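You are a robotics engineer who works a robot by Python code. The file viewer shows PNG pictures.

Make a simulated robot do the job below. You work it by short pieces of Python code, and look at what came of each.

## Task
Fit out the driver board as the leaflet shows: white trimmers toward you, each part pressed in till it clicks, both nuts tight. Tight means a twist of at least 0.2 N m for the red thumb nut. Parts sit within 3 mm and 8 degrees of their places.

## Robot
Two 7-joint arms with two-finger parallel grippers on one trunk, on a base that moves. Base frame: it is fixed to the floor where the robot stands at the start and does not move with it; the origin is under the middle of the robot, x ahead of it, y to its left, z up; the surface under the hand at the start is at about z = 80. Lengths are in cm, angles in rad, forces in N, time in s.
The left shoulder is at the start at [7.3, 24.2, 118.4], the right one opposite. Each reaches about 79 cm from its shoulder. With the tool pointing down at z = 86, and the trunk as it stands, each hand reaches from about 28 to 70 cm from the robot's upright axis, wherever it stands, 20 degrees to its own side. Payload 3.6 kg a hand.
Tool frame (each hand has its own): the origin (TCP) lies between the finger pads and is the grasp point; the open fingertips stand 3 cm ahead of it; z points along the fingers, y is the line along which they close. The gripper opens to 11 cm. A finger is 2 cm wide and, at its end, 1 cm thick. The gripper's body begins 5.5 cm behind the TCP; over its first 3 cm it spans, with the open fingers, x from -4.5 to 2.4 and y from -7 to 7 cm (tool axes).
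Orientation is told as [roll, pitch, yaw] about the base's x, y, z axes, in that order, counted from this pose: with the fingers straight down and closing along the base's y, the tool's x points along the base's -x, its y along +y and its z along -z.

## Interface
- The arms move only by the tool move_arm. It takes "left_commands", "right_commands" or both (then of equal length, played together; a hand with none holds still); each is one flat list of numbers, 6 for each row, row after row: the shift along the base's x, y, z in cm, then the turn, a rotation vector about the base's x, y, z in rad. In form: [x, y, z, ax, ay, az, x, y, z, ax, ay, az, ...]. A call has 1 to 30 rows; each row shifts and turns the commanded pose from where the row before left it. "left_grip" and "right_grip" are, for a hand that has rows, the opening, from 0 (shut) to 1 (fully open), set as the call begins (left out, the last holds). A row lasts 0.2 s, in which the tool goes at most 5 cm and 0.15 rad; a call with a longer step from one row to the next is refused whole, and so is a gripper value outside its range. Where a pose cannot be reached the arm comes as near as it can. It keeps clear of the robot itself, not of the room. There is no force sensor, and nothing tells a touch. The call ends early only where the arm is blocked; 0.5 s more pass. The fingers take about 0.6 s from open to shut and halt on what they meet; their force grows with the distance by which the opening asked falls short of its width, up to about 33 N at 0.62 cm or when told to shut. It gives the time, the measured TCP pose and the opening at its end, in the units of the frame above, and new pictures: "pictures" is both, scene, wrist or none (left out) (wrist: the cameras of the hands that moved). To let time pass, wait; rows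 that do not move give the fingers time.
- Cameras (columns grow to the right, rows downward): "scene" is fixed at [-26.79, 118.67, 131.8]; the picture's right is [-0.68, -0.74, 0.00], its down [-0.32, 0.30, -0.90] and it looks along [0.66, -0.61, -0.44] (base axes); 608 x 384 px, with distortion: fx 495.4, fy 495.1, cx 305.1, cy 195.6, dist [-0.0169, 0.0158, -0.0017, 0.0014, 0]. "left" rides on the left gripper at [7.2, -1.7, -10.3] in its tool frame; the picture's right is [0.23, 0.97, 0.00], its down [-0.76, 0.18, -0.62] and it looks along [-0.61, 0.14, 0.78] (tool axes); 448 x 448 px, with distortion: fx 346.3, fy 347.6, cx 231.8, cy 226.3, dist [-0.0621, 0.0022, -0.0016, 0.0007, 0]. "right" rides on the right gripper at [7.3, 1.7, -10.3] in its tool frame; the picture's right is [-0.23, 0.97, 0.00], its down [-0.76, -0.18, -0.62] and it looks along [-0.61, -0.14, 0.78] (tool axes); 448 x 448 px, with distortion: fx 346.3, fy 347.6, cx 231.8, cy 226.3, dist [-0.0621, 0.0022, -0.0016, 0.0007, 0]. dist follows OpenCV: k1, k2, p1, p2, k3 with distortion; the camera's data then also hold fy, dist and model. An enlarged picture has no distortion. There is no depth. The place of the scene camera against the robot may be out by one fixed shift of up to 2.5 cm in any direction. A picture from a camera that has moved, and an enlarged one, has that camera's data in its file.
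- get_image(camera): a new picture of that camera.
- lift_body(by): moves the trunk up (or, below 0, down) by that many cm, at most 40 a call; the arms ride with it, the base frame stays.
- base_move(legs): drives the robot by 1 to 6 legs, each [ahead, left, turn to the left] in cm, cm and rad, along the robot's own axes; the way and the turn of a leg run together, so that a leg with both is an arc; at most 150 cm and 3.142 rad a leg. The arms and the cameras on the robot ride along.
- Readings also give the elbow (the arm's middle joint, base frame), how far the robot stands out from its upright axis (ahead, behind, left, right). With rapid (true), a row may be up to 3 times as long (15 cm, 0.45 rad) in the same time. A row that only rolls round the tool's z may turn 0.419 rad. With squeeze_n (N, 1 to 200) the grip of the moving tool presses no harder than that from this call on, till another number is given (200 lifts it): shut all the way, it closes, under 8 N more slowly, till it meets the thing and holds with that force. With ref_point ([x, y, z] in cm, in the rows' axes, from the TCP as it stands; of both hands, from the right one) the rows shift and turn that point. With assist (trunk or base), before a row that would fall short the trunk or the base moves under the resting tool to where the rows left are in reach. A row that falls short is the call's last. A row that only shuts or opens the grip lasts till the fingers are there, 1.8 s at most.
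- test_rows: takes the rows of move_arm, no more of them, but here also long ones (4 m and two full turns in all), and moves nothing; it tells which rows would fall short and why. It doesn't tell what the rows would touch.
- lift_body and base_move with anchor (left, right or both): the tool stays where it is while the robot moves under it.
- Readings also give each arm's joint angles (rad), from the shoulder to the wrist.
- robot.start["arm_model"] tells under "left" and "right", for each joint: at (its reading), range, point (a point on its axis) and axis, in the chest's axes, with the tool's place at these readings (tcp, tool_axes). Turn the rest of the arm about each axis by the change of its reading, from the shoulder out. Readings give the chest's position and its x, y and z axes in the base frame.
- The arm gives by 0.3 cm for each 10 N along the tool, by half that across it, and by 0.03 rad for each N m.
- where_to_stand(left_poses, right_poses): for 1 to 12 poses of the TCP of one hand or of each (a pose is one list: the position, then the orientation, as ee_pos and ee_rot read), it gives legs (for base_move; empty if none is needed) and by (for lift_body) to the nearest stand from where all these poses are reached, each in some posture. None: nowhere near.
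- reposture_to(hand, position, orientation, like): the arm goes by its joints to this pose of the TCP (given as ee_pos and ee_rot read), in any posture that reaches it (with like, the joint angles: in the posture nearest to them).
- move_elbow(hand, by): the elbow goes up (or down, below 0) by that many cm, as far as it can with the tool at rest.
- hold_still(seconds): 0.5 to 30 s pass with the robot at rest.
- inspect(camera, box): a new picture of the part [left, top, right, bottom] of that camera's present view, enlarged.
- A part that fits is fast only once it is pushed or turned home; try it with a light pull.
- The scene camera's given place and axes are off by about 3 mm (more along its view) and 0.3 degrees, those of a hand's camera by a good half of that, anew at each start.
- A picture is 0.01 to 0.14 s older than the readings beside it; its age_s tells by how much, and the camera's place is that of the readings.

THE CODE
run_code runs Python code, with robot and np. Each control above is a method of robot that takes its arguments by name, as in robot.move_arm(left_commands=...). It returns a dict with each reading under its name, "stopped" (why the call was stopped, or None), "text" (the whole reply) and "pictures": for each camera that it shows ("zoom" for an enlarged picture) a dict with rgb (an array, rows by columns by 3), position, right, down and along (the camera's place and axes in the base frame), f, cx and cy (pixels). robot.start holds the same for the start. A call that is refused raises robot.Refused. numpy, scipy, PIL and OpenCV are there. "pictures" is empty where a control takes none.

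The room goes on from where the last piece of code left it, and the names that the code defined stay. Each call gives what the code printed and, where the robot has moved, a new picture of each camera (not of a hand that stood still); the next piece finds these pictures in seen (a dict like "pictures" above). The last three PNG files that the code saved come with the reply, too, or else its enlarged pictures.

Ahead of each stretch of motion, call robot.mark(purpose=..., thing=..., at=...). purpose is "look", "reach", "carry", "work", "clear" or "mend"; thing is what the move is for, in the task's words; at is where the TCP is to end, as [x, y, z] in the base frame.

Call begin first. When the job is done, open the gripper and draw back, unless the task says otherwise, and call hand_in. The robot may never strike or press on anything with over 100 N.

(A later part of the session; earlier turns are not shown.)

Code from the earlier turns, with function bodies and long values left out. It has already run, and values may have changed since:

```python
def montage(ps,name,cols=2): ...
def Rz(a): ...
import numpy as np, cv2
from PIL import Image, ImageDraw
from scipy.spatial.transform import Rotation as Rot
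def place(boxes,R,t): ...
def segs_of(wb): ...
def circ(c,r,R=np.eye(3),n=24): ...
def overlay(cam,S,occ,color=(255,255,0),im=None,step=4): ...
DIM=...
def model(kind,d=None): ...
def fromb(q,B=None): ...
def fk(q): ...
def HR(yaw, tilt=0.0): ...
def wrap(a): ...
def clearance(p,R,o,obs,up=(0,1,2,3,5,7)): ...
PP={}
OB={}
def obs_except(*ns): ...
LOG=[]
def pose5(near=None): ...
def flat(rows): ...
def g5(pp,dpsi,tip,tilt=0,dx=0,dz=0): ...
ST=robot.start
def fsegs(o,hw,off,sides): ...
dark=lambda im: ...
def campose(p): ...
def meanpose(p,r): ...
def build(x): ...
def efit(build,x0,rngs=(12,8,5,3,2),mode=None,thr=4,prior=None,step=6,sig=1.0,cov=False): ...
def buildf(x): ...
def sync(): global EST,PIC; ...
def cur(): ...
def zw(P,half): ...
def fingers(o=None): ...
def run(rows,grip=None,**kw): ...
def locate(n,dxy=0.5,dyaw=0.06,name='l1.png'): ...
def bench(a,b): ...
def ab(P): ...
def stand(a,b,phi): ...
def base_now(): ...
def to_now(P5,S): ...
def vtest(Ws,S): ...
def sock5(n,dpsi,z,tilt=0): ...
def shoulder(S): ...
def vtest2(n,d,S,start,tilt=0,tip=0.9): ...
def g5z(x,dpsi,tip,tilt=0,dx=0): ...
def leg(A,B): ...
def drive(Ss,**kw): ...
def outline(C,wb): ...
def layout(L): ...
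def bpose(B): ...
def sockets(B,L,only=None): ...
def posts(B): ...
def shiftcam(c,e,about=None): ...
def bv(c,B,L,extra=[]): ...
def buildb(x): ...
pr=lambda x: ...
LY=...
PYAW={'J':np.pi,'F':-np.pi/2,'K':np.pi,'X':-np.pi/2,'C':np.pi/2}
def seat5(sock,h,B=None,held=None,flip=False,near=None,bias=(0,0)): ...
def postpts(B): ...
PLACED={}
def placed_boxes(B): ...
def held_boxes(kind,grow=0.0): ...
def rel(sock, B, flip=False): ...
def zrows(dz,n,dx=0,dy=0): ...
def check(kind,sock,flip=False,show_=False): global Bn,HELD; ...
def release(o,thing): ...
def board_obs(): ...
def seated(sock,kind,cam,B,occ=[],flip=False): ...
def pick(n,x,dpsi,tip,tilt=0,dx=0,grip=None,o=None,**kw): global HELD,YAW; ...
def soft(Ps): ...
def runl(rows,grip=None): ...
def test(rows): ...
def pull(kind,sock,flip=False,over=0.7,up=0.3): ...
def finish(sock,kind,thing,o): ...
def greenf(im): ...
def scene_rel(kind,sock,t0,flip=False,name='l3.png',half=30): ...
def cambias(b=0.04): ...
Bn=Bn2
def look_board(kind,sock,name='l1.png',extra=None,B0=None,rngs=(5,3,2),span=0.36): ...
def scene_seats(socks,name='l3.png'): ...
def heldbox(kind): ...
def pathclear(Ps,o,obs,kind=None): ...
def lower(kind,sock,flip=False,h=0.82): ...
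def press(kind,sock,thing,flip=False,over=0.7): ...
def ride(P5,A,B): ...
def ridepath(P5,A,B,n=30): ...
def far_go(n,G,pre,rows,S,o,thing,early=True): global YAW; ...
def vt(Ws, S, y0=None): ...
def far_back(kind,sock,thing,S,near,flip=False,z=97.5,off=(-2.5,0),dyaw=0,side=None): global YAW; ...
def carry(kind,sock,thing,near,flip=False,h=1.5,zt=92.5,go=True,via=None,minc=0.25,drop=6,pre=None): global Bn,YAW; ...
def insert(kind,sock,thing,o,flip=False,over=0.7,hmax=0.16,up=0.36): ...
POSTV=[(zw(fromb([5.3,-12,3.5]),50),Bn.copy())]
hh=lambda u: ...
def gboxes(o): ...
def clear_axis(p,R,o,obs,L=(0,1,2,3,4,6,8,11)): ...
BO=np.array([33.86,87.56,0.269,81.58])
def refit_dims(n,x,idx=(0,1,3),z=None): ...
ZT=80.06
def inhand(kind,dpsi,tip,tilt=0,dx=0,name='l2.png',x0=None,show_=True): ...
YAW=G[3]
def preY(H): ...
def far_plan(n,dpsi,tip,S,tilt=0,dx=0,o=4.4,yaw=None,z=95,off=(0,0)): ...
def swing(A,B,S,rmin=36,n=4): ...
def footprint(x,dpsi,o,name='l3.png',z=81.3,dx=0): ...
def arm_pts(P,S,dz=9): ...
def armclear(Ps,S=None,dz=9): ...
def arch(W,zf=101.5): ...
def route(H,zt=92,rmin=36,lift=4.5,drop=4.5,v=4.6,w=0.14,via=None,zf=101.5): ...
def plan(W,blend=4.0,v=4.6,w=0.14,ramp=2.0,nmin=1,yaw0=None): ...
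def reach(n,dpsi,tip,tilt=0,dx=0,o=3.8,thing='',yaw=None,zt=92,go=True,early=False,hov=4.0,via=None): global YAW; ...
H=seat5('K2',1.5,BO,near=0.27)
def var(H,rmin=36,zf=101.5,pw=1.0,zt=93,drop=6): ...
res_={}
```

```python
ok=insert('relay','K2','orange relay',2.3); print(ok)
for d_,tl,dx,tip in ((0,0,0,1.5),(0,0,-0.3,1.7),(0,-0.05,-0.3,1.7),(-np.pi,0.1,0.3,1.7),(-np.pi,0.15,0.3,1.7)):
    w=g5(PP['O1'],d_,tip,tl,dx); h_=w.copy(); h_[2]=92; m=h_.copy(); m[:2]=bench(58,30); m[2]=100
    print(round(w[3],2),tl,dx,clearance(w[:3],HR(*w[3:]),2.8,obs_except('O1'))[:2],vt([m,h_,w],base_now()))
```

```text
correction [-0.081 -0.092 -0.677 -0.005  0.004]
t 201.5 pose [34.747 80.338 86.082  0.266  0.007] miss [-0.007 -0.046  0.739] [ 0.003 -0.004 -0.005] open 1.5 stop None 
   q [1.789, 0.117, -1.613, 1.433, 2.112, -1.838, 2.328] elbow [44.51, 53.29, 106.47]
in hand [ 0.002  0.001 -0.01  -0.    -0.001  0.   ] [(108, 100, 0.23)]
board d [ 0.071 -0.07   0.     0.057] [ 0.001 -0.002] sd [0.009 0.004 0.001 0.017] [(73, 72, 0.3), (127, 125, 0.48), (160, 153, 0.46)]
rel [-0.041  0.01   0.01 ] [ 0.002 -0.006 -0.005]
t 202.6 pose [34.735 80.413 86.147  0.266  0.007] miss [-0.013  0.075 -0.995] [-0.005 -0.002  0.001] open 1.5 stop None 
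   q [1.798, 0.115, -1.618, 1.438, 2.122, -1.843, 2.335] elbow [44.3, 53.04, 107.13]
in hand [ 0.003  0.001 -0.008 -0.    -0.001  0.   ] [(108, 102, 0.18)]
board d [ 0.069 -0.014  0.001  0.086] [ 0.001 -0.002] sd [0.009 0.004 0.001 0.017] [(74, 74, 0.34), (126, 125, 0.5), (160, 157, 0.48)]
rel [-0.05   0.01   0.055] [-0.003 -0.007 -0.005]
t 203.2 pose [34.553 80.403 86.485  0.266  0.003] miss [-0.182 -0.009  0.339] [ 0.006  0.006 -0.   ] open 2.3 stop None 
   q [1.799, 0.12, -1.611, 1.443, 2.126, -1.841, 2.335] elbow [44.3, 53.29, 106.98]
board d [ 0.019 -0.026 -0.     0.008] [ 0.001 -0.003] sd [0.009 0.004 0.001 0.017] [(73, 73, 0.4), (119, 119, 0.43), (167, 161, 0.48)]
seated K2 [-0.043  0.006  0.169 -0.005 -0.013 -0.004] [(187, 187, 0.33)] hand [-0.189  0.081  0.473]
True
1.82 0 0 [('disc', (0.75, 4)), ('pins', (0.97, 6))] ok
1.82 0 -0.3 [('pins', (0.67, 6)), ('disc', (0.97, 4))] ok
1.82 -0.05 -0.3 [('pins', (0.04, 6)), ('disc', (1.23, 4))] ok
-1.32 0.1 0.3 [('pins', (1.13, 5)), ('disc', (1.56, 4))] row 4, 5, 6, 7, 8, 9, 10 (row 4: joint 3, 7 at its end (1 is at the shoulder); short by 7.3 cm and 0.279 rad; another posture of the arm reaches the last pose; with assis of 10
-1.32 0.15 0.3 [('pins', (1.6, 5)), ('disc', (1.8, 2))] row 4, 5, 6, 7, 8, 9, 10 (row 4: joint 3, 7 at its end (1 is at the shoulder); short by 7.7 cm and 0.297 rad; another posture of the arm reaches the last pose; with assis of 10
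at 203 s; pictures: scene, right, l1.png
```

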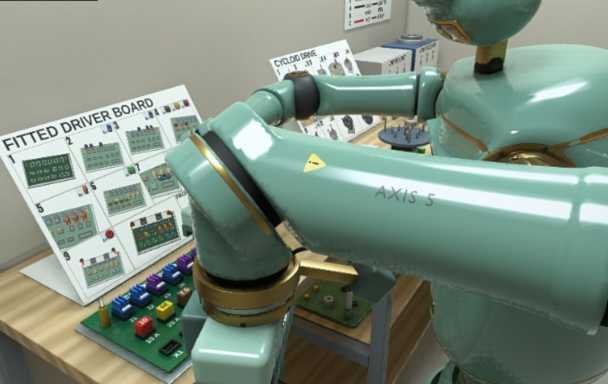

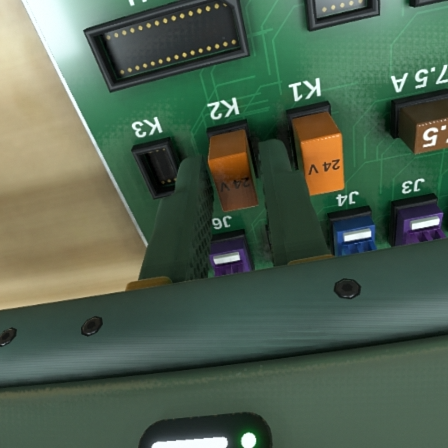

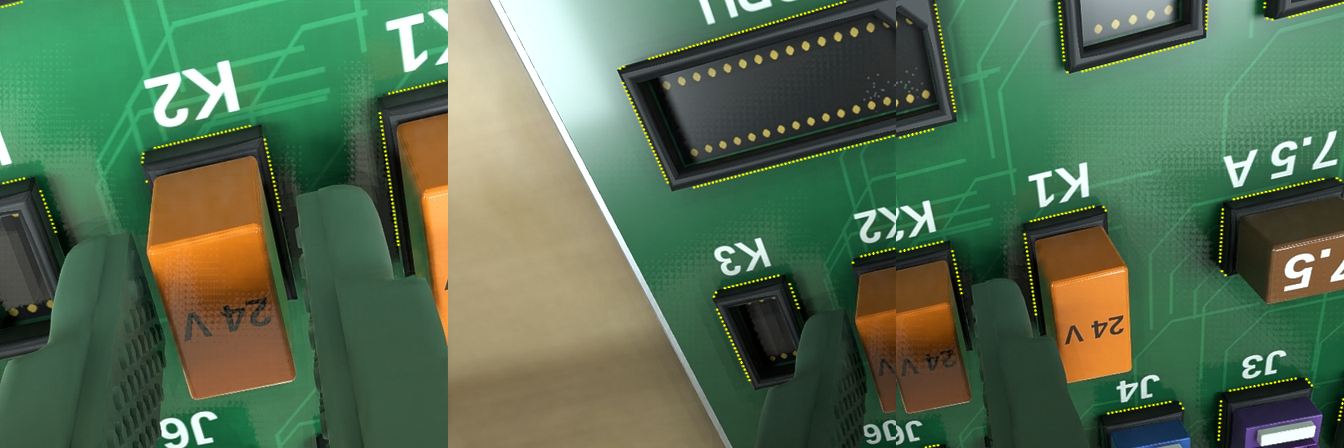

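```python
B_,_=look_board(None,'K2'); ims=[]
for s,k in (('K2','relay'),('K1','relay'),('F3','fuse')):
    v=layout(LY)[s]; cam=zw(fromb([v[0],v[1],1.3],B_),45); Rb,tb=bpose(B_); fo=fingers()
    def fn(y):
        d=np.array(DIM[k]); d[[0,1]]=y[3:5]; d[2]=y[5]; d[3]=y[6]
        wb=place(model(k,d)[:1],Rb@Rz(PYAW[s[0]]+y[2]),tb+Rb@[v[0]+y[0],v[1]+y[1],0]); return segs_of(wb),wb+fo+sockets(B_,LY)
    d0=np.array(DIM[k]); y0=np.array([0,0,0,d0[0],d0[1],d0[2]+.05,d0[3]+.05])
    y,info=efit(lambda y:[(cam,)+fn(y)],y0,rngs=(10,6,3,2),prior=lambda y:(y-y0)/[.01,.01,.01,.03,.03,.3,.3],sig=2); print(s,y,'bottom',y[5]-d0[2],'top',y[6]-d0[3],info)
    wb=sockets(B_,LY,[s]); ims.append(overlay(cam,outline(cam['position'],wb),fn(y)[1],(255,0,0),overlay(cam,*fn(y))))
montage(ims,'l2.png',3)
```

```text
board d [ 0.02  -0.026 -0.     0.008] [ 0.001 -0.003] sd [0.008 0.004 0.001 0.017] [(73, 73, 0.43), (119, 118, 0.39), (167, 162, 0.41)]
K2 [-0.001  0.003 -0.007  2.57   1.592  0.724  3.071] bottom 0.07187847635840428 top 0.04166769676361248 [(220, 215, 0.39)]
K1 [ 0.004 -0.011 -0.001  2.523  1.567  0.736  3.118] bottom 0.0842269614283424 top 0.08923407106313963 [(176, 173, 0.09)]
F3 [ 0.004 -0.004 -0.003  2.169  1.322  0.653  2.473] bottom -0.0005804353389362582 top 0.09531903239349315 [(152, 127, 0.25)]
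at 203 s; pictures: l1.png, l2.png
```

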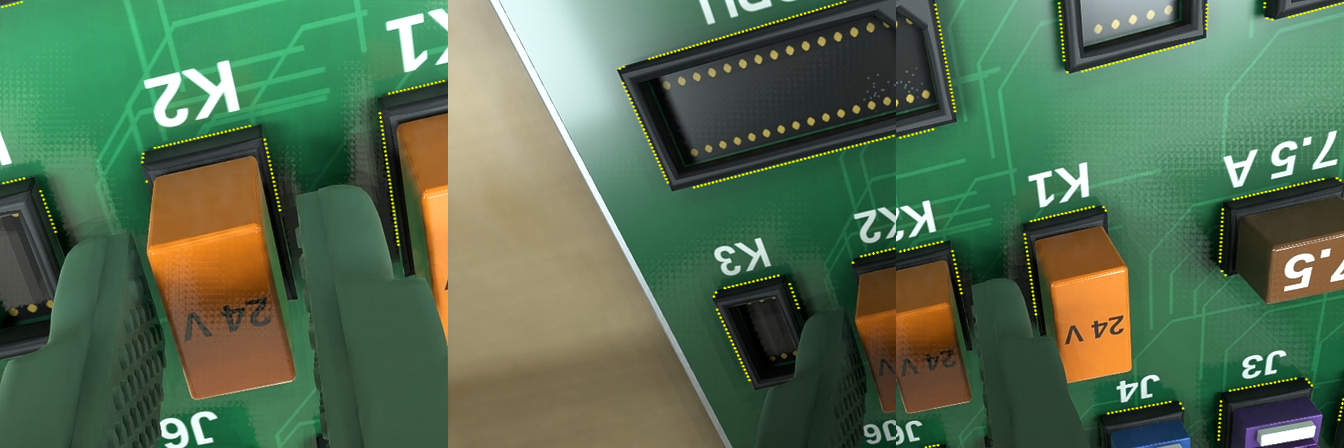

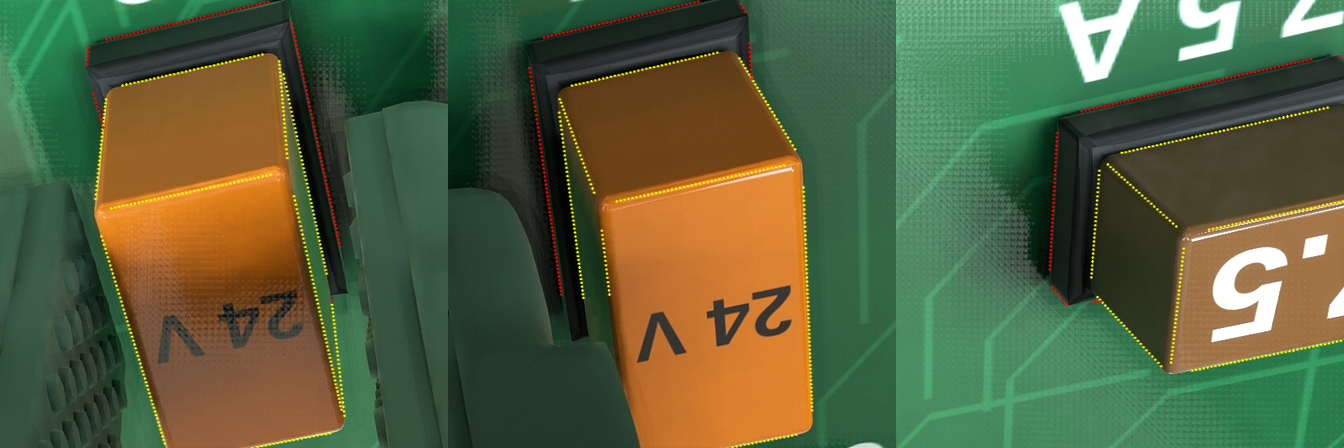

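```python
def seated(sock,kind,cam,B,occ=[],flip=False):
    Rb,tb=bpose(B); v=layout(LY)[sock]
    others=[b for s in PLACED if s!=sock for b in place(model(PLACED[s]),Rb@Rz(PYAW[s[0]]),tb+Rb@[*layout(LY)[s][:2],0])]
    def fn(x):
        wb=place(model(kind),Rb@Rot.from_rotvec(x[3:]).as_matrix()@Rz(PYAW[sock[0]]),tb+Rb@(np.array([v[0],v[1],0])+x[:3]))
        return segs_of(wb[:1]+wb[2:]),wb+occ+others+sockets(B,LY)
    x,info=efit(lambda x:[(cam,)+fn(x)],np.array([0,0,.05,0,0,0]),rngs=(8,5,3,2),prior=lambda x:x/[.004,.004,.3,.004,.004,.02],sig=4)
    return x,info,overlay(cam,*fn(x))
Ps,rows=reach('O1',0,1.65,dx=-0.1,o=2.9,zt=93,hov=4.5,go=False); print(np.array([[*ab(p),*p[2:4]] for p in Ps]))
```

```text
arm links (6.2, 19)
[43.45  23.767 84.71   1.817  0.   ] 21 every row is in reach path (0.53, 'placed', 0, 0.0) grasp [('pins', (0.87, 6)), ('disc', (0.96, 4)), ('fixbase', (3.97, 0))] links (2.4, 0)
[[ 54.473  68.493  88.022   0.266]
 [ 54.439  68.184  91.276   0.273]
 [ 54.033  64.509  93.043   0.36 ]
 [ 53.64   60.156  93.413   0.463]
 [ 53.446  55.9    94.453   0.565]
 [ 54.201  51.836  95.864   0.669]
 [ 56.324  48.302  97.331   0.77 ]
 [ 58.558  44.826  98.809   0.867]
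 [ 60.375  41.117 100.293   0.965]
 [ 61.791  37.091 101.287   1.066]
 [ 62.702  32.811 101.5     1.169]
 [ 62.464  28.446 101.5     1.277]
 [ 60.934  24.342 101.5     1.382]
 [ 58.671  20.586 101.5     1.487]
 [ 55.835  17.253 101.298   1.59 ]
 [ 52.624  14.501 100.166   1.691]
 [ 49.48   12.379  98.027   1.78 ]
 [ 48.173  11.511  94.04    1.817]
 [ 48.17   11.509  90.747   1.817]
 [ 48.17   11.509  89.671   1.817]
 [ 48.17   11.509  89.21    1.817]]
at 203 s; pictures: scene
```

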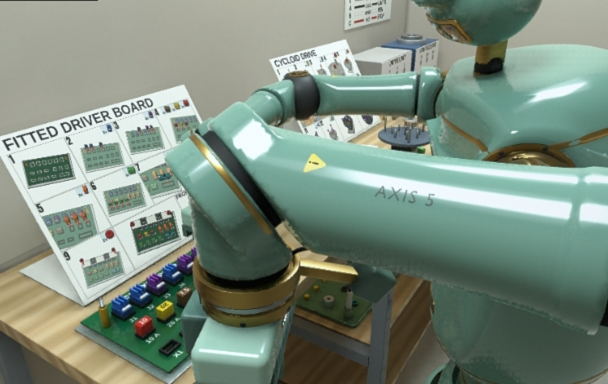

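```python
xB=reach('O1',0,1.65,dx=-0.1,o=2.9,zt=93,hov=4.5,thing='orange relay')
def fixview(name='l2.png'):
    S=np.concatenate([circ(np.array([46.1,14.4,89.23]),7.2,n=48)]+[np.array([[[x,y,89.2],[x,y,94.3]]]) for x,y in ((41.95,18.45),(44.7,8.6),(51.8,15.9))])
    Image.fromarray(cv2.resize(overlay(PIC,S,[],(255,0,0),step=6),None,fx=1.6,fy=1.6)).save(name)
fixview()
```

```text
arm links (6.2, 19)
[43.45  23.767 84.71   1.817  0.   ] 21 every row is in reach path (0.53, 'placed', 0, 0.0) grasp [('pins', (0.87, 6)), ('disc', (0.96, 4)), ('fixbase', (3.97, 0))] links (2.4, 0)
t 207.9 pose [43.63  23.833 89.237  1.823 -0.001] miss [0.18  0.066 0.027] [ 0.    -0.004  0.006] open 2.3 stop None 
   q [2.021, 2.234, -1.662, 2.457, 2.258, -2.101, -0.183] elbow [23.81, 2.83, 104.3]
O1 found [43.518 23.594  1.813 80.06 ] shift [ 0.044 -0.076 -0.004] free z 80.056 [(187, 58, 0.19)]
at 208 s; pictures: scene, right, l1.png, l2.png
```

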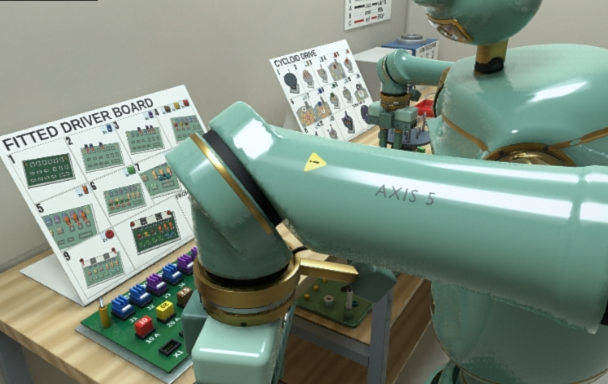

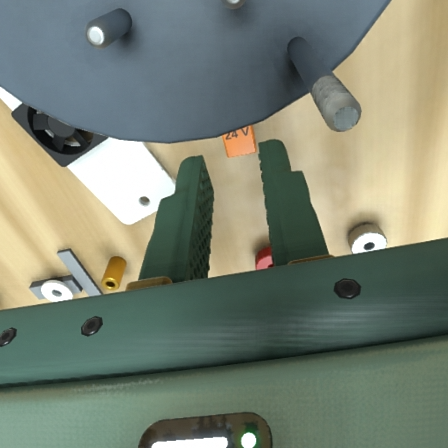

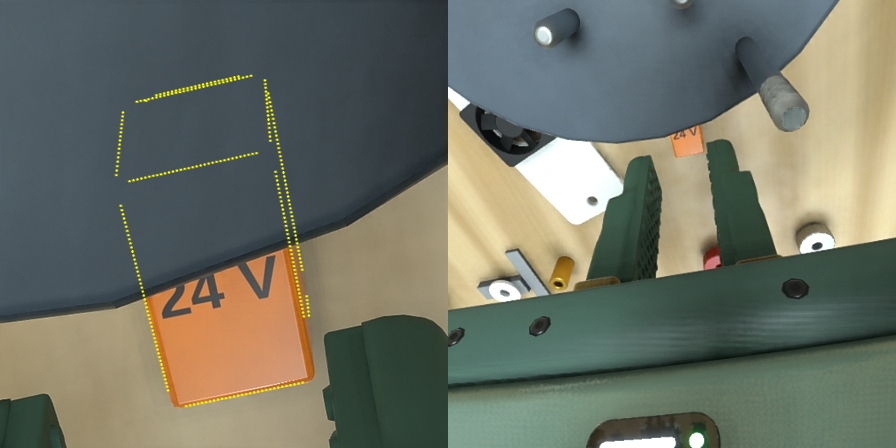

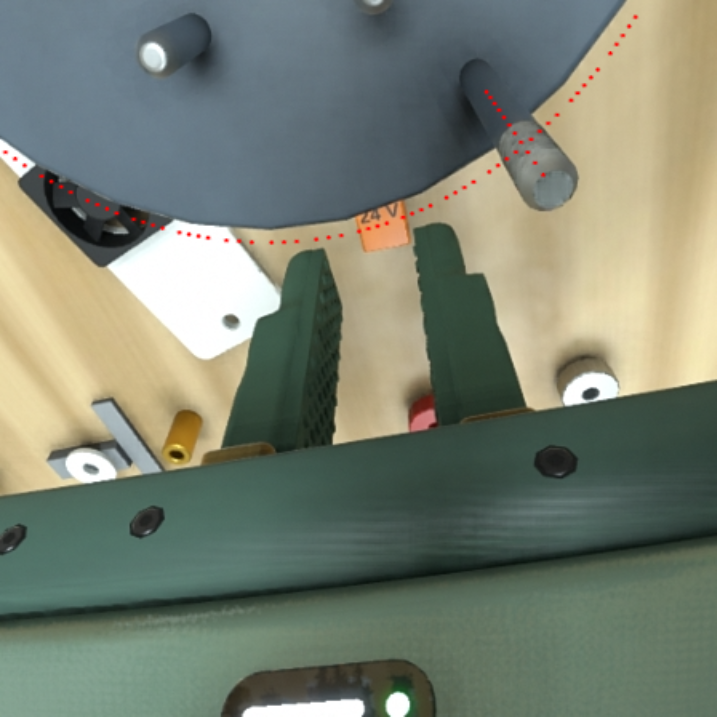

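```python
G=g5z(xB,0,1.65,0,0); G[3]=YAW+wrap(G[3]-YAW)
Ps,rows=plan([G+[0,0,2.5,0,0],G],v=1.4,blend=1.5,ramp=1.5,yaw0=YAW); c=pathclear(Ps,2.9,obs_except('O1')); t=test(rows); print(len(rows),c,t); assert t.startswith('every') and c[0]>0.5
run(rows,grip=2.9); YAW=G[3]; p_open=cur()
run(np.zeros(6),grip=0); OB.pop('O1'); assert 1.3<ST['right_opening']<1.65
pm=(p_open[0]+EST[0])/2; th_=EST[1].T@(np.array([xB[0],xB[1],ZT])-pm); th_[1]=0.02; HELD=(HR(0).T,th_); print(th_)
Ps,rows=carry('relay','K3','orange relay',3.41,zt=93,go=False); print(np.array([[*ab(p),*p[2:4]] for p in Ps[:8]]))
```

```text
5 (0.96, 'disc', 4, 4.0) every row is in reach
t 209.4 pose [43.558 23.529 84.694  1.815 -0.001] miss [ 0.04  -0.065 -0.016] [ 0.    -0.004  0.002] open 2.89 stop None 
   q [2.131, 2.278, -1.911, 2.44, 2.039, -2.03, -0.255] elbow [22.95, 3.05, 102.1]
t 209.9 pose [43.379 23.44  84.589  1.805 -0.001] miss [-0.179 -0.089 -0.104] [-0.   -0.   -0.01] open 1.48 stop None 
   q [2.128, 2.279, -1.911, 2.442, 2.037, -2.026, -0.248] elbow [22.95, 3.05, 102.1]
[-0.101  0.02   4.582]
arm links (3.6, 0)
[35.762 76.902 87.662  3.411  0.   ] 21 every row is in reach (0.84, 'disc', 4, 0.0) [('placed', (0.88, 0)), ('posts', (4.57, 3)), ('leaf1', (12.02, 6))]
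[[ 48.015  11.212  86.125   1.805]
 [ 48.015  11.212  89.415   1.805]
 [ 48.015  11.212  93.802   1.805]
 [ 48.931  11.853  97.936   1.834]
 [ 51.97   14.    100.167   1.931]
 [ 55.133  16.792 101.316   2.041]
 [ 57.92   20.163 101.5     2.155]
 [ 60.189  23.913 101.5     2.269]]
at 210 s; pictures: scene, right
```

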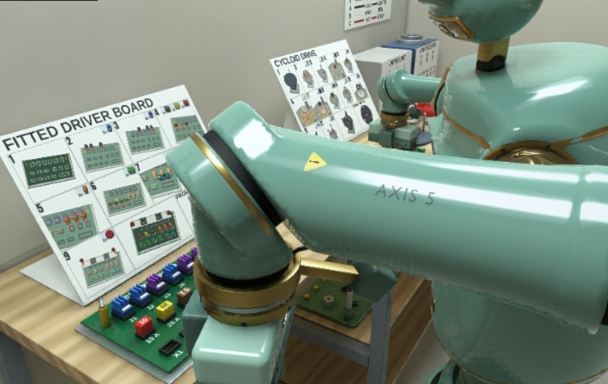

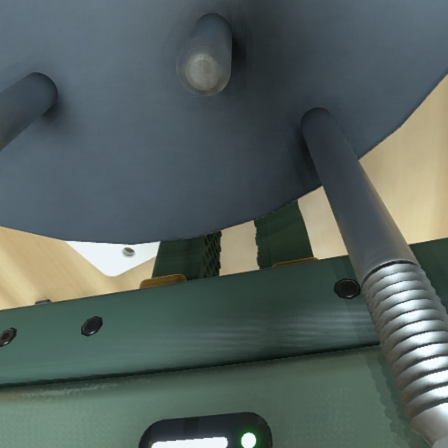

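```python
carry('relay','K3','orange relay',3.41,zt=93)
HELD=inhand('relay',0,1.58,0,0.1); print(HELD[1],rel('K3',Bn))
```

```text
arm links (3.6, 0)
[35.762 76.902 87.662  3.411  0.   ] 21 every row is in reach (0.84, 'disc', 4, 0.0) [('placed', (0.88, 0)), ('posts', (4.57, 3)), ('leaf1', (12.02, 6))]
t 214.6 pose [35.864 77.057 87.706 -2.867 -0.   ] miss [0.102 0.155 0.045] [-0.003 -0.001  0.006] open 1.48 stop None 
   q [1.527, 0.19, -1.232, 1.587, 2.14, -2.342, -0.548] elbow [44.92, 50.27, 99.82]
in hand [-0.019  0.004  0.011 -0.    -0.001  0.   ] [(102, 101, 0.3)]
board d [-0.023  0.005 -0.001  0.028] [0. 0.] sd [0.011 0.009 0.001 0.03 ] [(45, 45, 0.41), (121, 99, 0.18), (15, 15, 0.33)]
rel [0.149 0.091 1.509] [-0.004  0.001  0.006]
in hand [-0.026  0.021  0.024 -0.    -0.001  0.001] [(102, 100, 0.26)]
[-0.126  0.021  4.604] (array([0.142, 0.093, 1.498]), array([-0.004,  0.001,  0.006]))
at 215 s; pictures: scene, right, l1.png, l2.png
```

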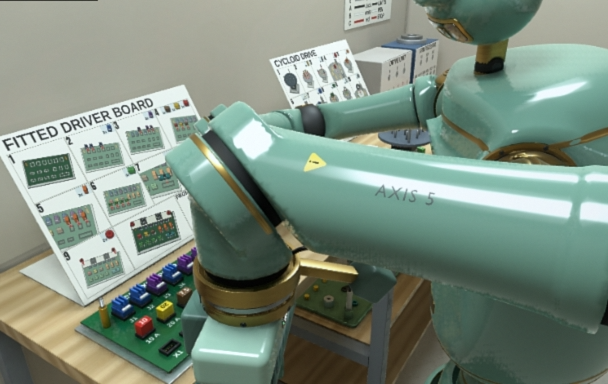

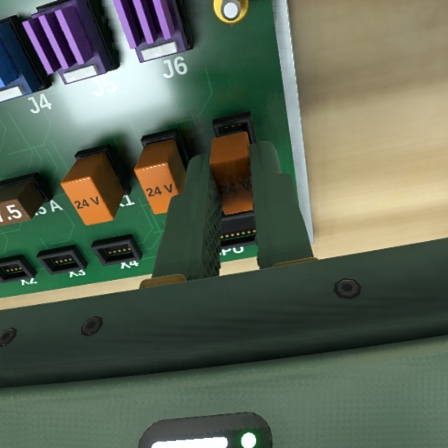

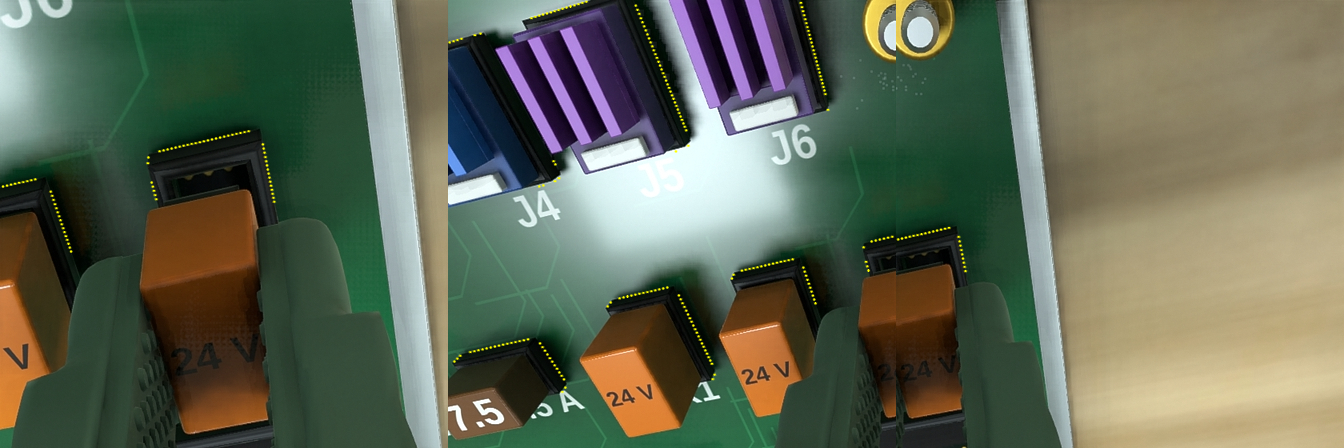

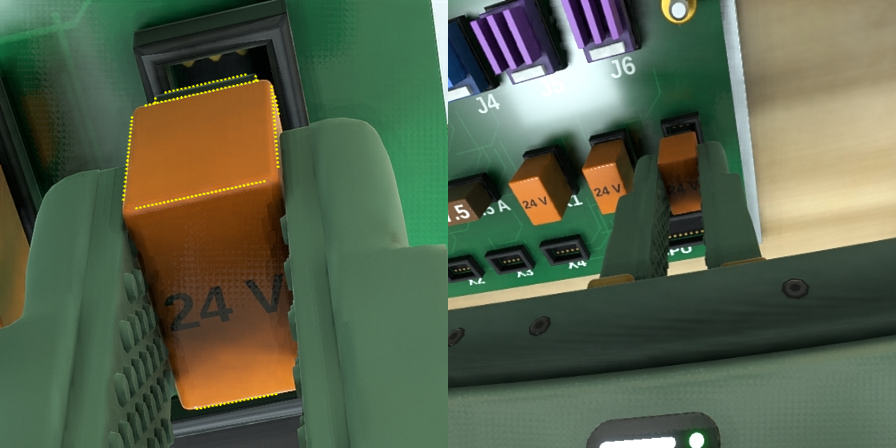

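```python
POSTV.append((zw(fromb([5.3,-12,3.5]),40),Bn.copy()))
ok=insert('relay','K3','orange relay',2.3); print(ok)
def route(H,zt=92,rmin=None,lift=4.5,drop=4.5,v=4.6,w=0.14,via=None,zf=100.8):
    rmin=RMIN if rmin is None else rmin
    a=pose5(YAW); B=H.copy(); B[2]=max(zt,H[2]+drop)
    if a[2]>zt+2: A=a.copy(); pre=[]; bl=[]
    else: A=a.copy(); A[2]=max(zt,a[2]+lift); pre=[A]; bl=[3.5]
    mid=arch(swing(A,B,base_now(),rmin,n=7),zf) if via is None else via
    if pre: A[2]=max(A[2],mid[0][2]-0.45*np.linalg.norm((mid[0]-A)[:2]))
    B[2]=max(B[2],mid[-1][2]-0.45*np.linalg.norm((mid[-1]-B)[:2]))
    Ps,rows=plan(pre+mid+[B,H],blend=bl+[8]*len(mid)+[4],v=v,w=w,yaw0=YAW); print('arm links',armclear(Ps)); return Ps,rows
RMIN=40
if ok:
    for d_,tl in ((0,0),(-np.pi,0.1)): reach('G4',d_,1.1,tl,o=3.0,go=False,zt=93)
```

```text
correction [-0.073 -0.133 -0.647 -0.006 -0.001]
t 216.4 pose [35.755 76.772 86.342 -2.878 -0.002] miss [-0.036 -0.152  0.833] [ 0.    -0.001 -0.005] open 1.48 stop None 
   q [1.487, 0.194, -1.23, 1.592, 2.084, -2.32, -0.562] elbow [44.36, 50.2, 98.64]
in hand [ 0.003  0.002  0.    -0.     0.    -0.   ] [(102, 98, 0.23)]
board d [-0.045 -0.114 -0.     0.066] [0.001 0.   ] sd [0.012 0.01  0.002 0.029] [(52, 52, 0.36), (131, 111, 0.81), (17, 13, 0.46)]
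rel [ 0.021 -0.029  0.101] [-0.001 -0.002 -0.005]
t 217.3 pose [35.719 76.798 86.362 -2.875  0.004] miss [-0.035  0.026 -1.04 ] [-0.008  0.004  0.003] open 1.48 stop None 
   q [1.497, 0.194, -1.239, 1.59, 2.1, -2.32, -0.557] elbow [44.79, 50.03, 98.81]
in hand [-0.    -0.     0.001 -0.     0.    -0.   ] [(102, 99, 0.23)]
board d [-0.114 -0.124 -0.001  0.084] [ 0.001 -0.001] sd [0.012 0.009 0.002 0.031] [(53, 53, 0.32), (129, 107, 0.43), (17, 17, 0.79)]
rel [ 0.044 -0.034  0.098] [-0.008  0.005 -0.002]
t 218.0 pose [35.729 76.804 86.581 -2.877 -0.005] miss [0.009 0.006 0.219] [ 0.007 -0.007 -0.002] open 2.29 stop None 
   q [1.503, 0.195, -1.239, 1.597, 2.1, -2.321, -0.553] elbow [44.75, 50.56, 99.17]
board d [-0.072 -0.099  0.    -0.04 ] [ 0.002 -0.001] sd [0.013 0.01  0.002 0.029] [(56, 53, 0.34), (125, 102, 0.75), (23, 23, 0.73)]
seated K3 [ 0.    -0.001  0.102  0.     0.    -0.005] [(184, 181, 0.54)] hand [ 0.038 -0.019  0.461]
True
arm links (7.0, 27)
[ 44.762 -18.874  84.16    1.539   0.   ] 29 every row is in reach path (0.6, 'placed', 0, 0.0) grasp [('silver1', (2.81, 2)), ('black1', (5.71, 1)), ('brass1', (5.98, 0))] links (6.4, 0)
arm links (8.3, 16)
[ 44.772 -18.575  84.145  -1.603   0.1  ] 41 every row is in reach path (0.62, 'placed', 0, 0.0) grasp [('silver1', (2.77, 0)), ('black1', (5.43, 3)), ('brass1', (5.76, 3))] links (5.8, 0)
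at 218 s; pictures: scene, right, l1.png
```

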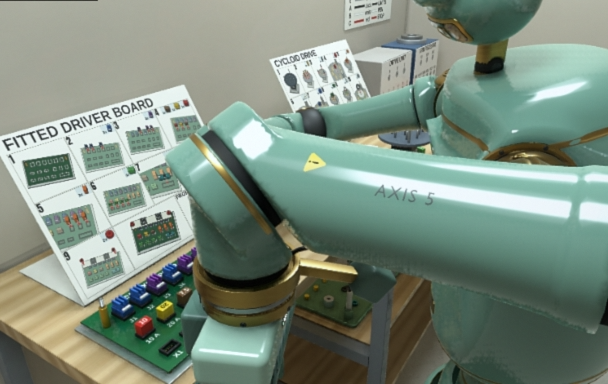

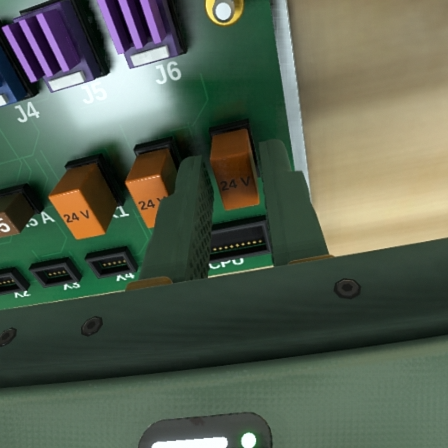

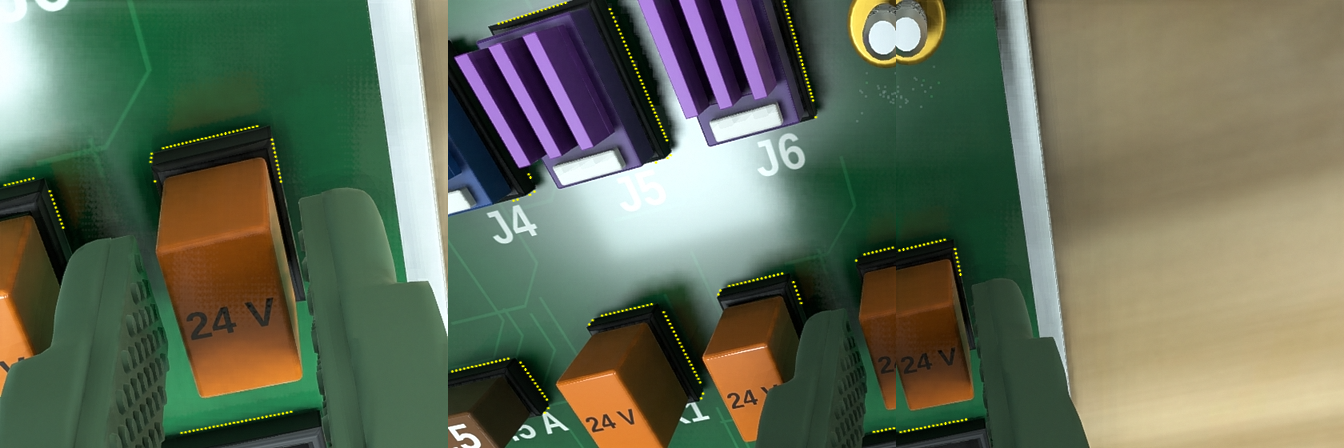

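```python
xB=reach('G4',0,1.1,o=3.0,zt=93,thing='green terminal')
d,xB=refit_dims('G4',xB)
```

```text
arm links (7.0, 27)
[ 44.762 -18.874  84.16    1.539   0.   ] 29 every row is in reach path (0.6, 'placed', 0, 0.0) grasp [('silver1', (2.81, 2)), ('black1', (5.71, 1)), ('brass1', (5.98, 0))] links (6.4, 0)
t 224.4 pose [ 44.736 -18.88   88.109   1.541   0.002] miss [-0.026 -0.006 -0.051] [0.002 0.    0.002] open 2.29 stop None 
   q [2.201, 2.15, -1.356, 0.726, 1.798, -2.185, -1.578] elbow [26.45, 3.32, 103.4]
G4 found [ 44.772 -18.928   1.531  80.061] shift [ 0.01  -0.054 -0.009] free z 80.127 [(175, 165, 0.21)]
dims [2.373 1.47  2.095] -> [2.336 1.474 2.118] [ 44.772 -18.943   1.533] [(175, 175, 0.2)]
at 224 s; pictures: scene, right, l1.png, l3.png
```

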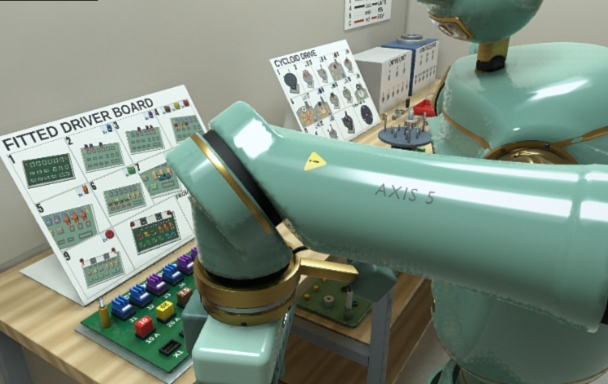

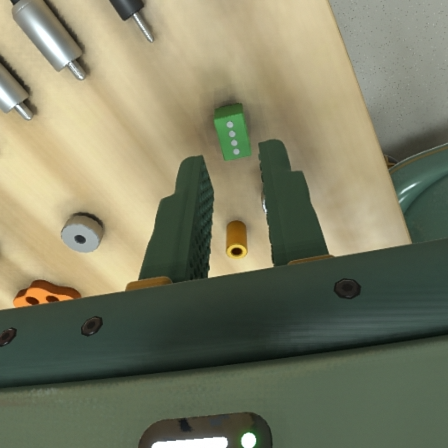

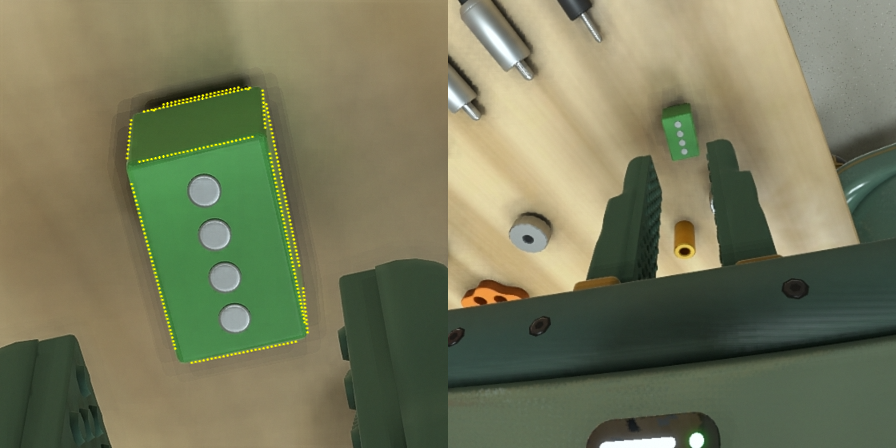

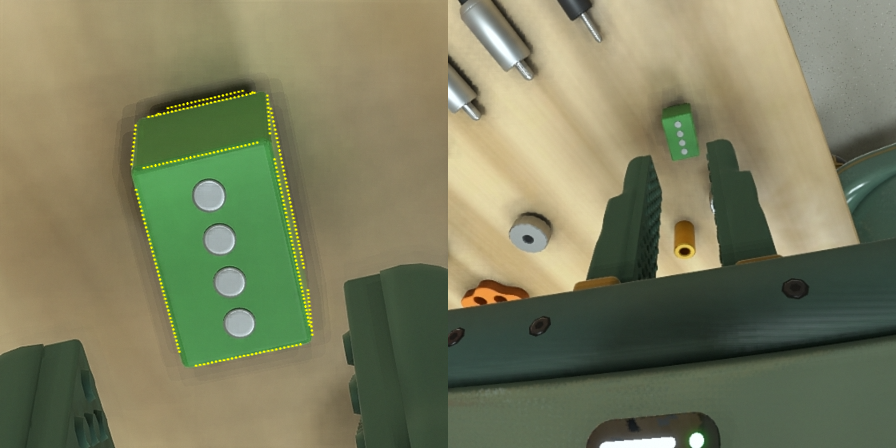

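```python
DIM['term']=list(d); DIMT_SHORT=list(d)
pick('G4',xB,0,1.1,grip=2.8)
assert 1.2<ST['right_opening']<1.55
def best_swing(sock,near,flip,kind,rms=(38,41,44,46)):
    H=seat5(sock,1.5,BO,flip=flip,near=near); okk=[]
    for rm in rms:
        good=True
        for zf in (100.3,101.5):
            Ps,rows=var(H,rm,zf); good&=test(np.vstack([rows,[0,0,-2.3,0,0,0]])).startswith('every')
        okk.append(good)
    print(dict(zip(rms,okk)))
    for i in range(1,len(rms)):
        if okk[i] and okk[i-1]: return rms[i]
    return [r_ for r_,g in zip(rms,okk) if g][-1]
rm=best_swing('X3',1.84,True,'term')
carry('term','X3','green terminal',1.84,flip=True,pre=lambda H:var(H,rm,100.8))
```

```text
4 (2.87, 'silver1', 2, 3.0) every row is in reach
t 225.4 pose [ 44.838 -18.86   84.131   1.532   0.001] miss [ 0.066  0.083 -0.029] [ 0.001  0.002 -0.001] open 2.75 stop None 
   q [2.295, 2.162, -1.47, 0.695, 1.719, -2.066, -1.651] elbow [27.07, 3.68, 101.85]
t 226.3 pose [ 44.756 -18.908  84.258   1.533   0.001] miss [-0.081 -0.048  0.127] [-0.  0.  0.] open 1.38 stop None 
   q [2.293, 2.161, -1.466, 0.689, 1.717, -2.066, -1.655] elbow [26.71, 3.93, 102.05]
in hand [ 0.096  0.019  0.013  0.001 -0.     0.   ] [(85, 83, 0.26)]
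opening 1.38
{38: True, 41: True, 44: True, 46: True}
[26.975 88.148 87.193  1.84  -0.   ] 33 every row is in reach (2.82, 'pins', 9, 10.7) [('placed', (2.6, 1)), ('posts', (9.79, 4)), ('leaf1', (18.09, 4))]
t 230.2 pose [ 59.433  36.951 100.801   1.678  -0.   ] miss [0.07  0.117 0.019] [ 0.    -0.006 -0.004] open 1.38 stop None 
   q [1.426, 1.398, -0.745, 1.822, 2.738, -2.677, 0.548] elbow [44.79, 14.89, 107.64]
t 233.8 pose [27.06  88.059 87.213  1.842  0.001] miss [ 0.015 -0.206  0.001] [0.002 0.001 0.006] open 1.38 stop None 
   q [1.676, -0.251, -1.415, 1.045, 2.028, -2.044, 0.812] elbow [35.41, 60.52, 104.36]
in hand [ 0.061  0.018  0.014  0.001 -0.001  0.   ] [(88, 74, 0.82)]
board d [ 0.036 -0.049 -0.001 -0.022] [0. 0.] sd [0.006 0.01  0.001 0.02 ] [(71, 71, 0.5), (164, 163, 0.43), (48, 48, 0.46)]
rel [ 0.042 -0.114  1.528] [ 0.002 -0.007  0.003]
at 234 s; pictures: scene, right, l2.png, l1.png
```

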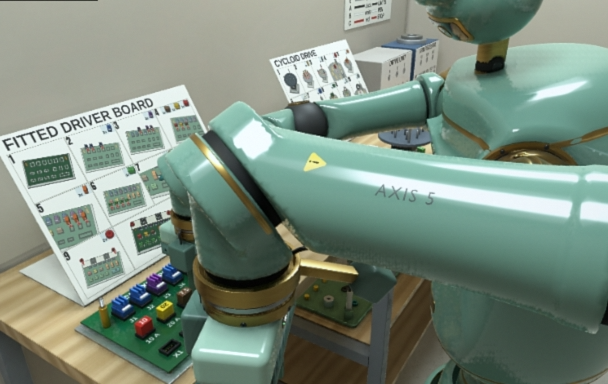

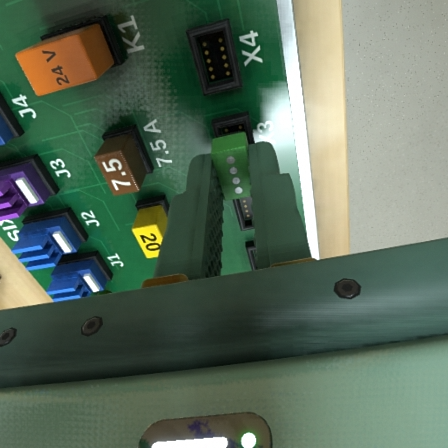

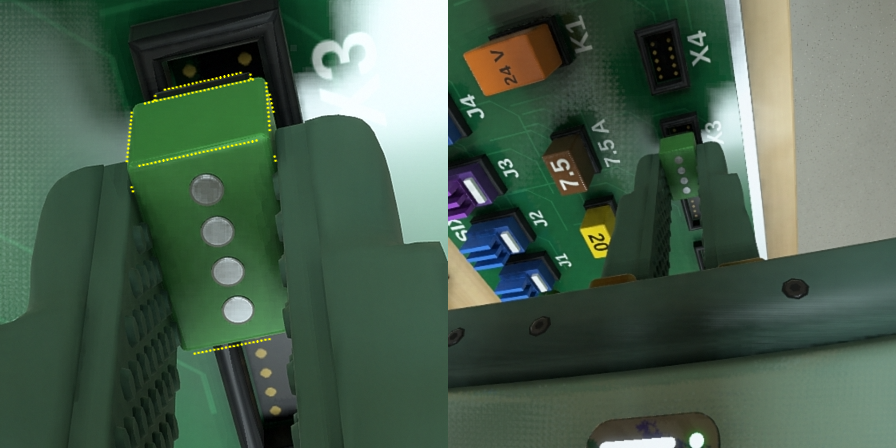

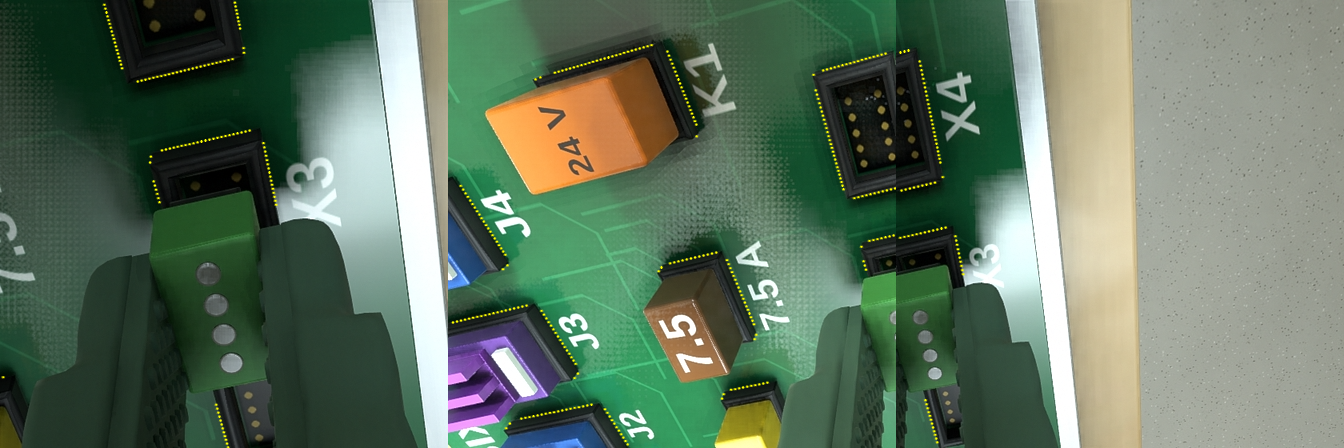

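```python
HELD=inhand('term',0,0,0,x0=HELD,show_=False); print(rel('X3',Bn,True))
ok=insert('term','X3','green terminal',2.4,flip=True); print(ok)
if ok:
    for d_,tl,yw in ((np.pi/2,-0.05,-1.64),(-np.pi/2,0.05,1.5)): reach('G3',d_,1.15,tl,o=3.6,go=False,zt=93,yaw=yw,early=True)
```

```text
in hand [ 0.005  0.003  0.015  0.    -0.001  0.   ] [(89, 85, 0.82)]
(array([ 0.039, -0.119,  1.513]), array([ 0.004, -0.007,  0.003]))
correction [-0.038  0.089 -0.664 -0.003 -0.004]
t 235.7 pose [26.968 88.159 85.901  1.844 -0.002] miss [-0.055  0.011  0.902] [ 0.001 -0.003  0.005] open 1.38 stop None 
   q [1.648, -0.262, -1.421, 1.018, 1.995, -2.021, 0.782] elbow [34.9, 60.54, 103.53]
in hand [-0.006 -0.001  0.015  0.    -0.    -0.   ] [(89, 86, 0.44)]
board d [ 0.016  0.025  0.001 -0.004] [-0.001 -0.   ] sd [0.007 0.01  0.001 0.02 ] [(66, 66, 0.36), (157, 156, 0.5), (42, 42, 0.61)]
rel [-0.032 -0.071  0.169] [ 0.001 -0.004  0.003]
NOT HOME
False
at 236 s; pictures: scene, right, l1.png
```

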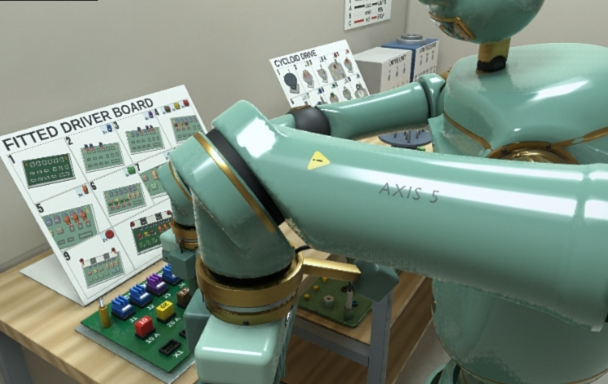

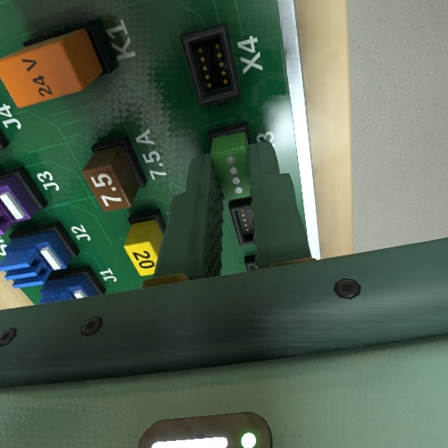

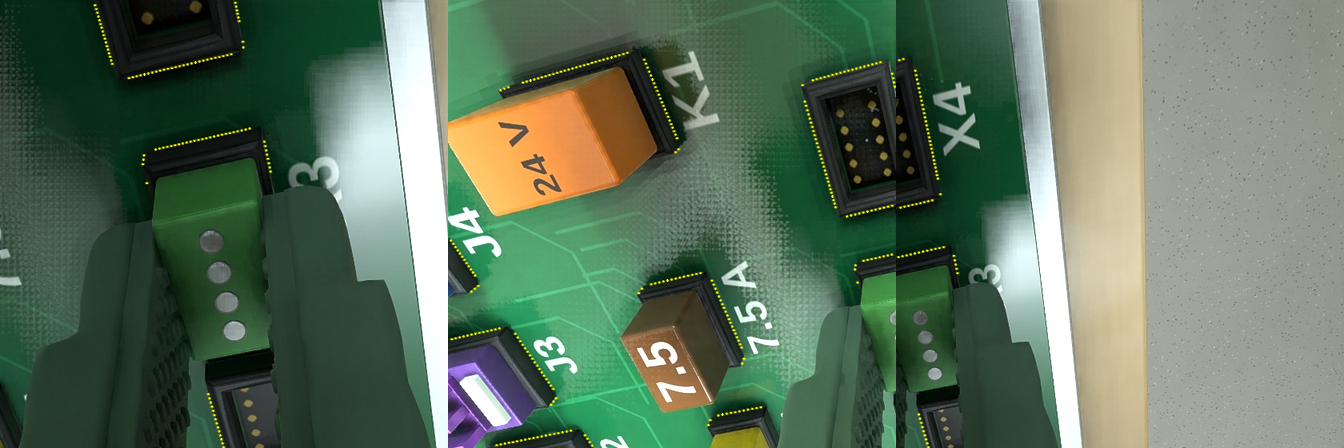

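```python
z_a=zw(fromb([-6.5,2.3,1.0],Bn),38)
r=run(zrows(-0.35,2)); t,w=check('term','X3',True)
z_b=zw(fromb([-6.5,2.3,1.0],Bn),38); montage([z_a,z_b],'l2.png')
x,info,im=seated('X3','term',z_b,Bn,fingers()); print(x,info)
```

```text
t 236.3 pose [26.963 88.168 85.874  1.844 -0.001] miss [-0.005  0.009  0.323] [ 0.001 -0.     0.   ] open 1.39 stop None 
   q [1.646, -0.264, -1.419, 1.014, 1.991, -2.021, 0.778] elbow [34.9, 60.54, 103.53]
in hand [-0.005 -0.002  0.014  0.     0.001 -0.   ] [(89, 87, 0.52)]
board d [ 0.01   0.026  0.    -0.011] [-0.  0.] sd [0.007 0.011 0.001 0.02 ] [(67, 67, 0.38), (156, 156, 0.45), (43, 43, 0.28)]
rel [-0.025 -0.055  0.134] [ 0.001 -0.005  0.004]
[-0.001 -0.     0.028  0.    -0.001 -0.008] [(100, 97, 0.52)]
at 236 s; pictures: scene, l1.png, l2.png
```

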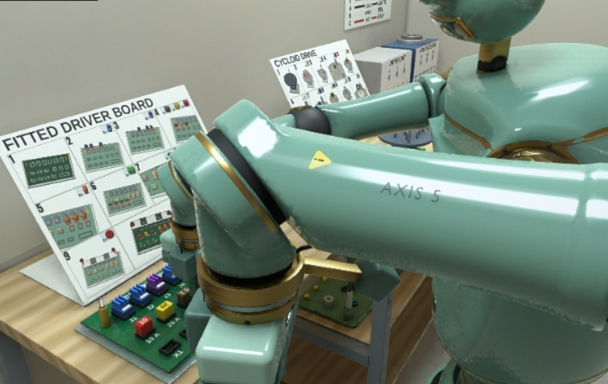

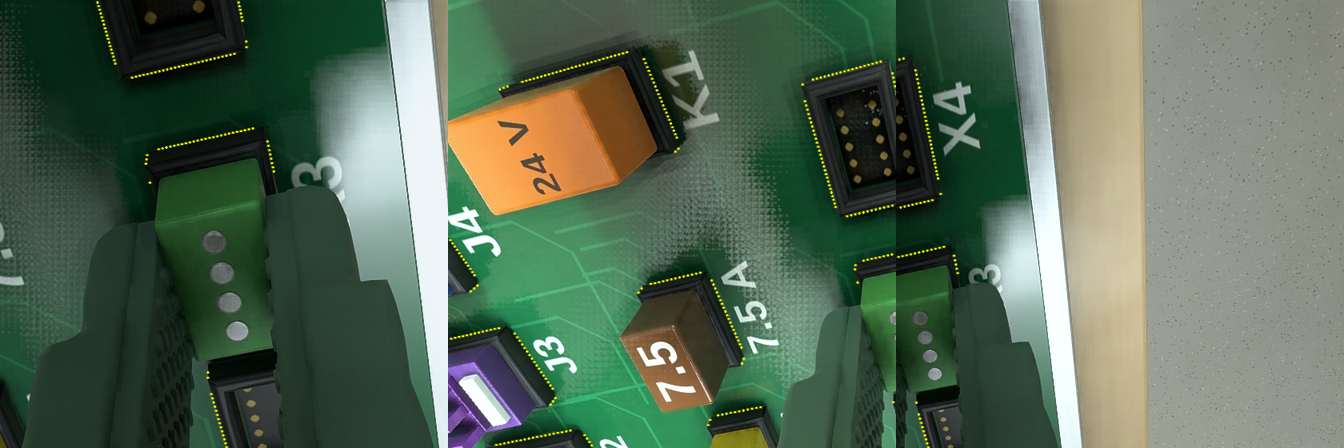

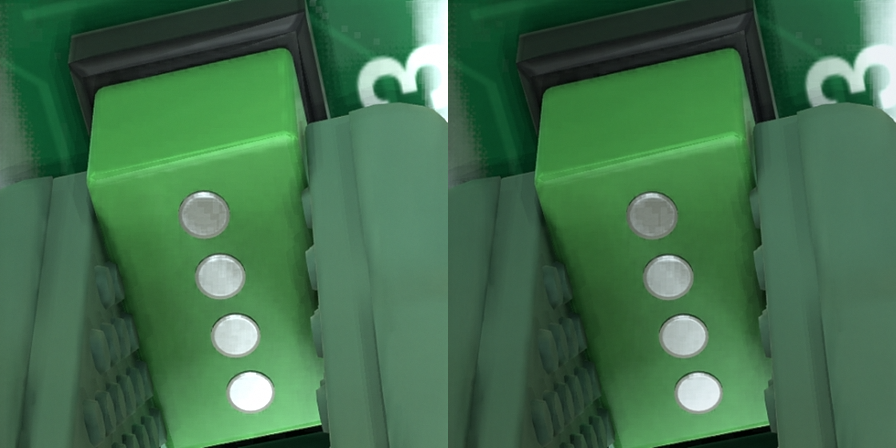

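```python
r=pull('term','X3',True,over=1.05,up=0.4)
print(r)
import inspect as _i
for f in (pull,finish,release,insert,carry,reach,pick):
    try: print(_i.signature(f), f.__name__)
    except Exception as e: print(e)
```

```text
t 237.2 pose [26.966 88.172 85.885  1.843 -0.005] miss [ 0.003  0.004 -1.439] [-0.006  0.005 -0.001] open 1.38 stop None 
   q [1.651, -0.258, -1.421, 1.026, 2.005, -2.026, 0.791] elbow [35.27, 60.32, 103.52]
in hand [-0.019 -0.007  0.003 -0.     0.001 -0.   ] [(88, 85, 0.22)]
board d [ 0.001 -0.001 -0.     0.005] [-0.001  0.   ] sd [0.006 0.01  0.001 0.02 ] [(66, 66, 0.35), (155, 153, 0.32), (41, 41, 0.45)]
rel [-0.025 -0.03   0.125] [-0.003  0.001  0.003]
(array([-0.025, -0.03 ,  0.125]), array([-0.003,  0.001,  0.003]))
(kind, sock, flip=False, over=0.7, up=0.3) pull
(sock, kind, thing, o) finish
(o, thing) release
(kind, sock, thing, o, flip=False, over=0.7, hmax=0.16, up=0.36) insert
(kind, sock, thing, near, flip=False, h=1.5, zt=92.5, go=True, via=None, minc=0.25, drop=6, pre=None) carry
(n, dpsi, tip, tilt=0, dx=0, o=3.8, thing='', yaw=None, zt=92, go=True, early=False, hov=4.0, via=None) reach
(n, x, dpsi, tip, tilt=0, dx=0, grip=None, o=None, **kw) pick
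at 237 s; pictures: scene, l1.png
```

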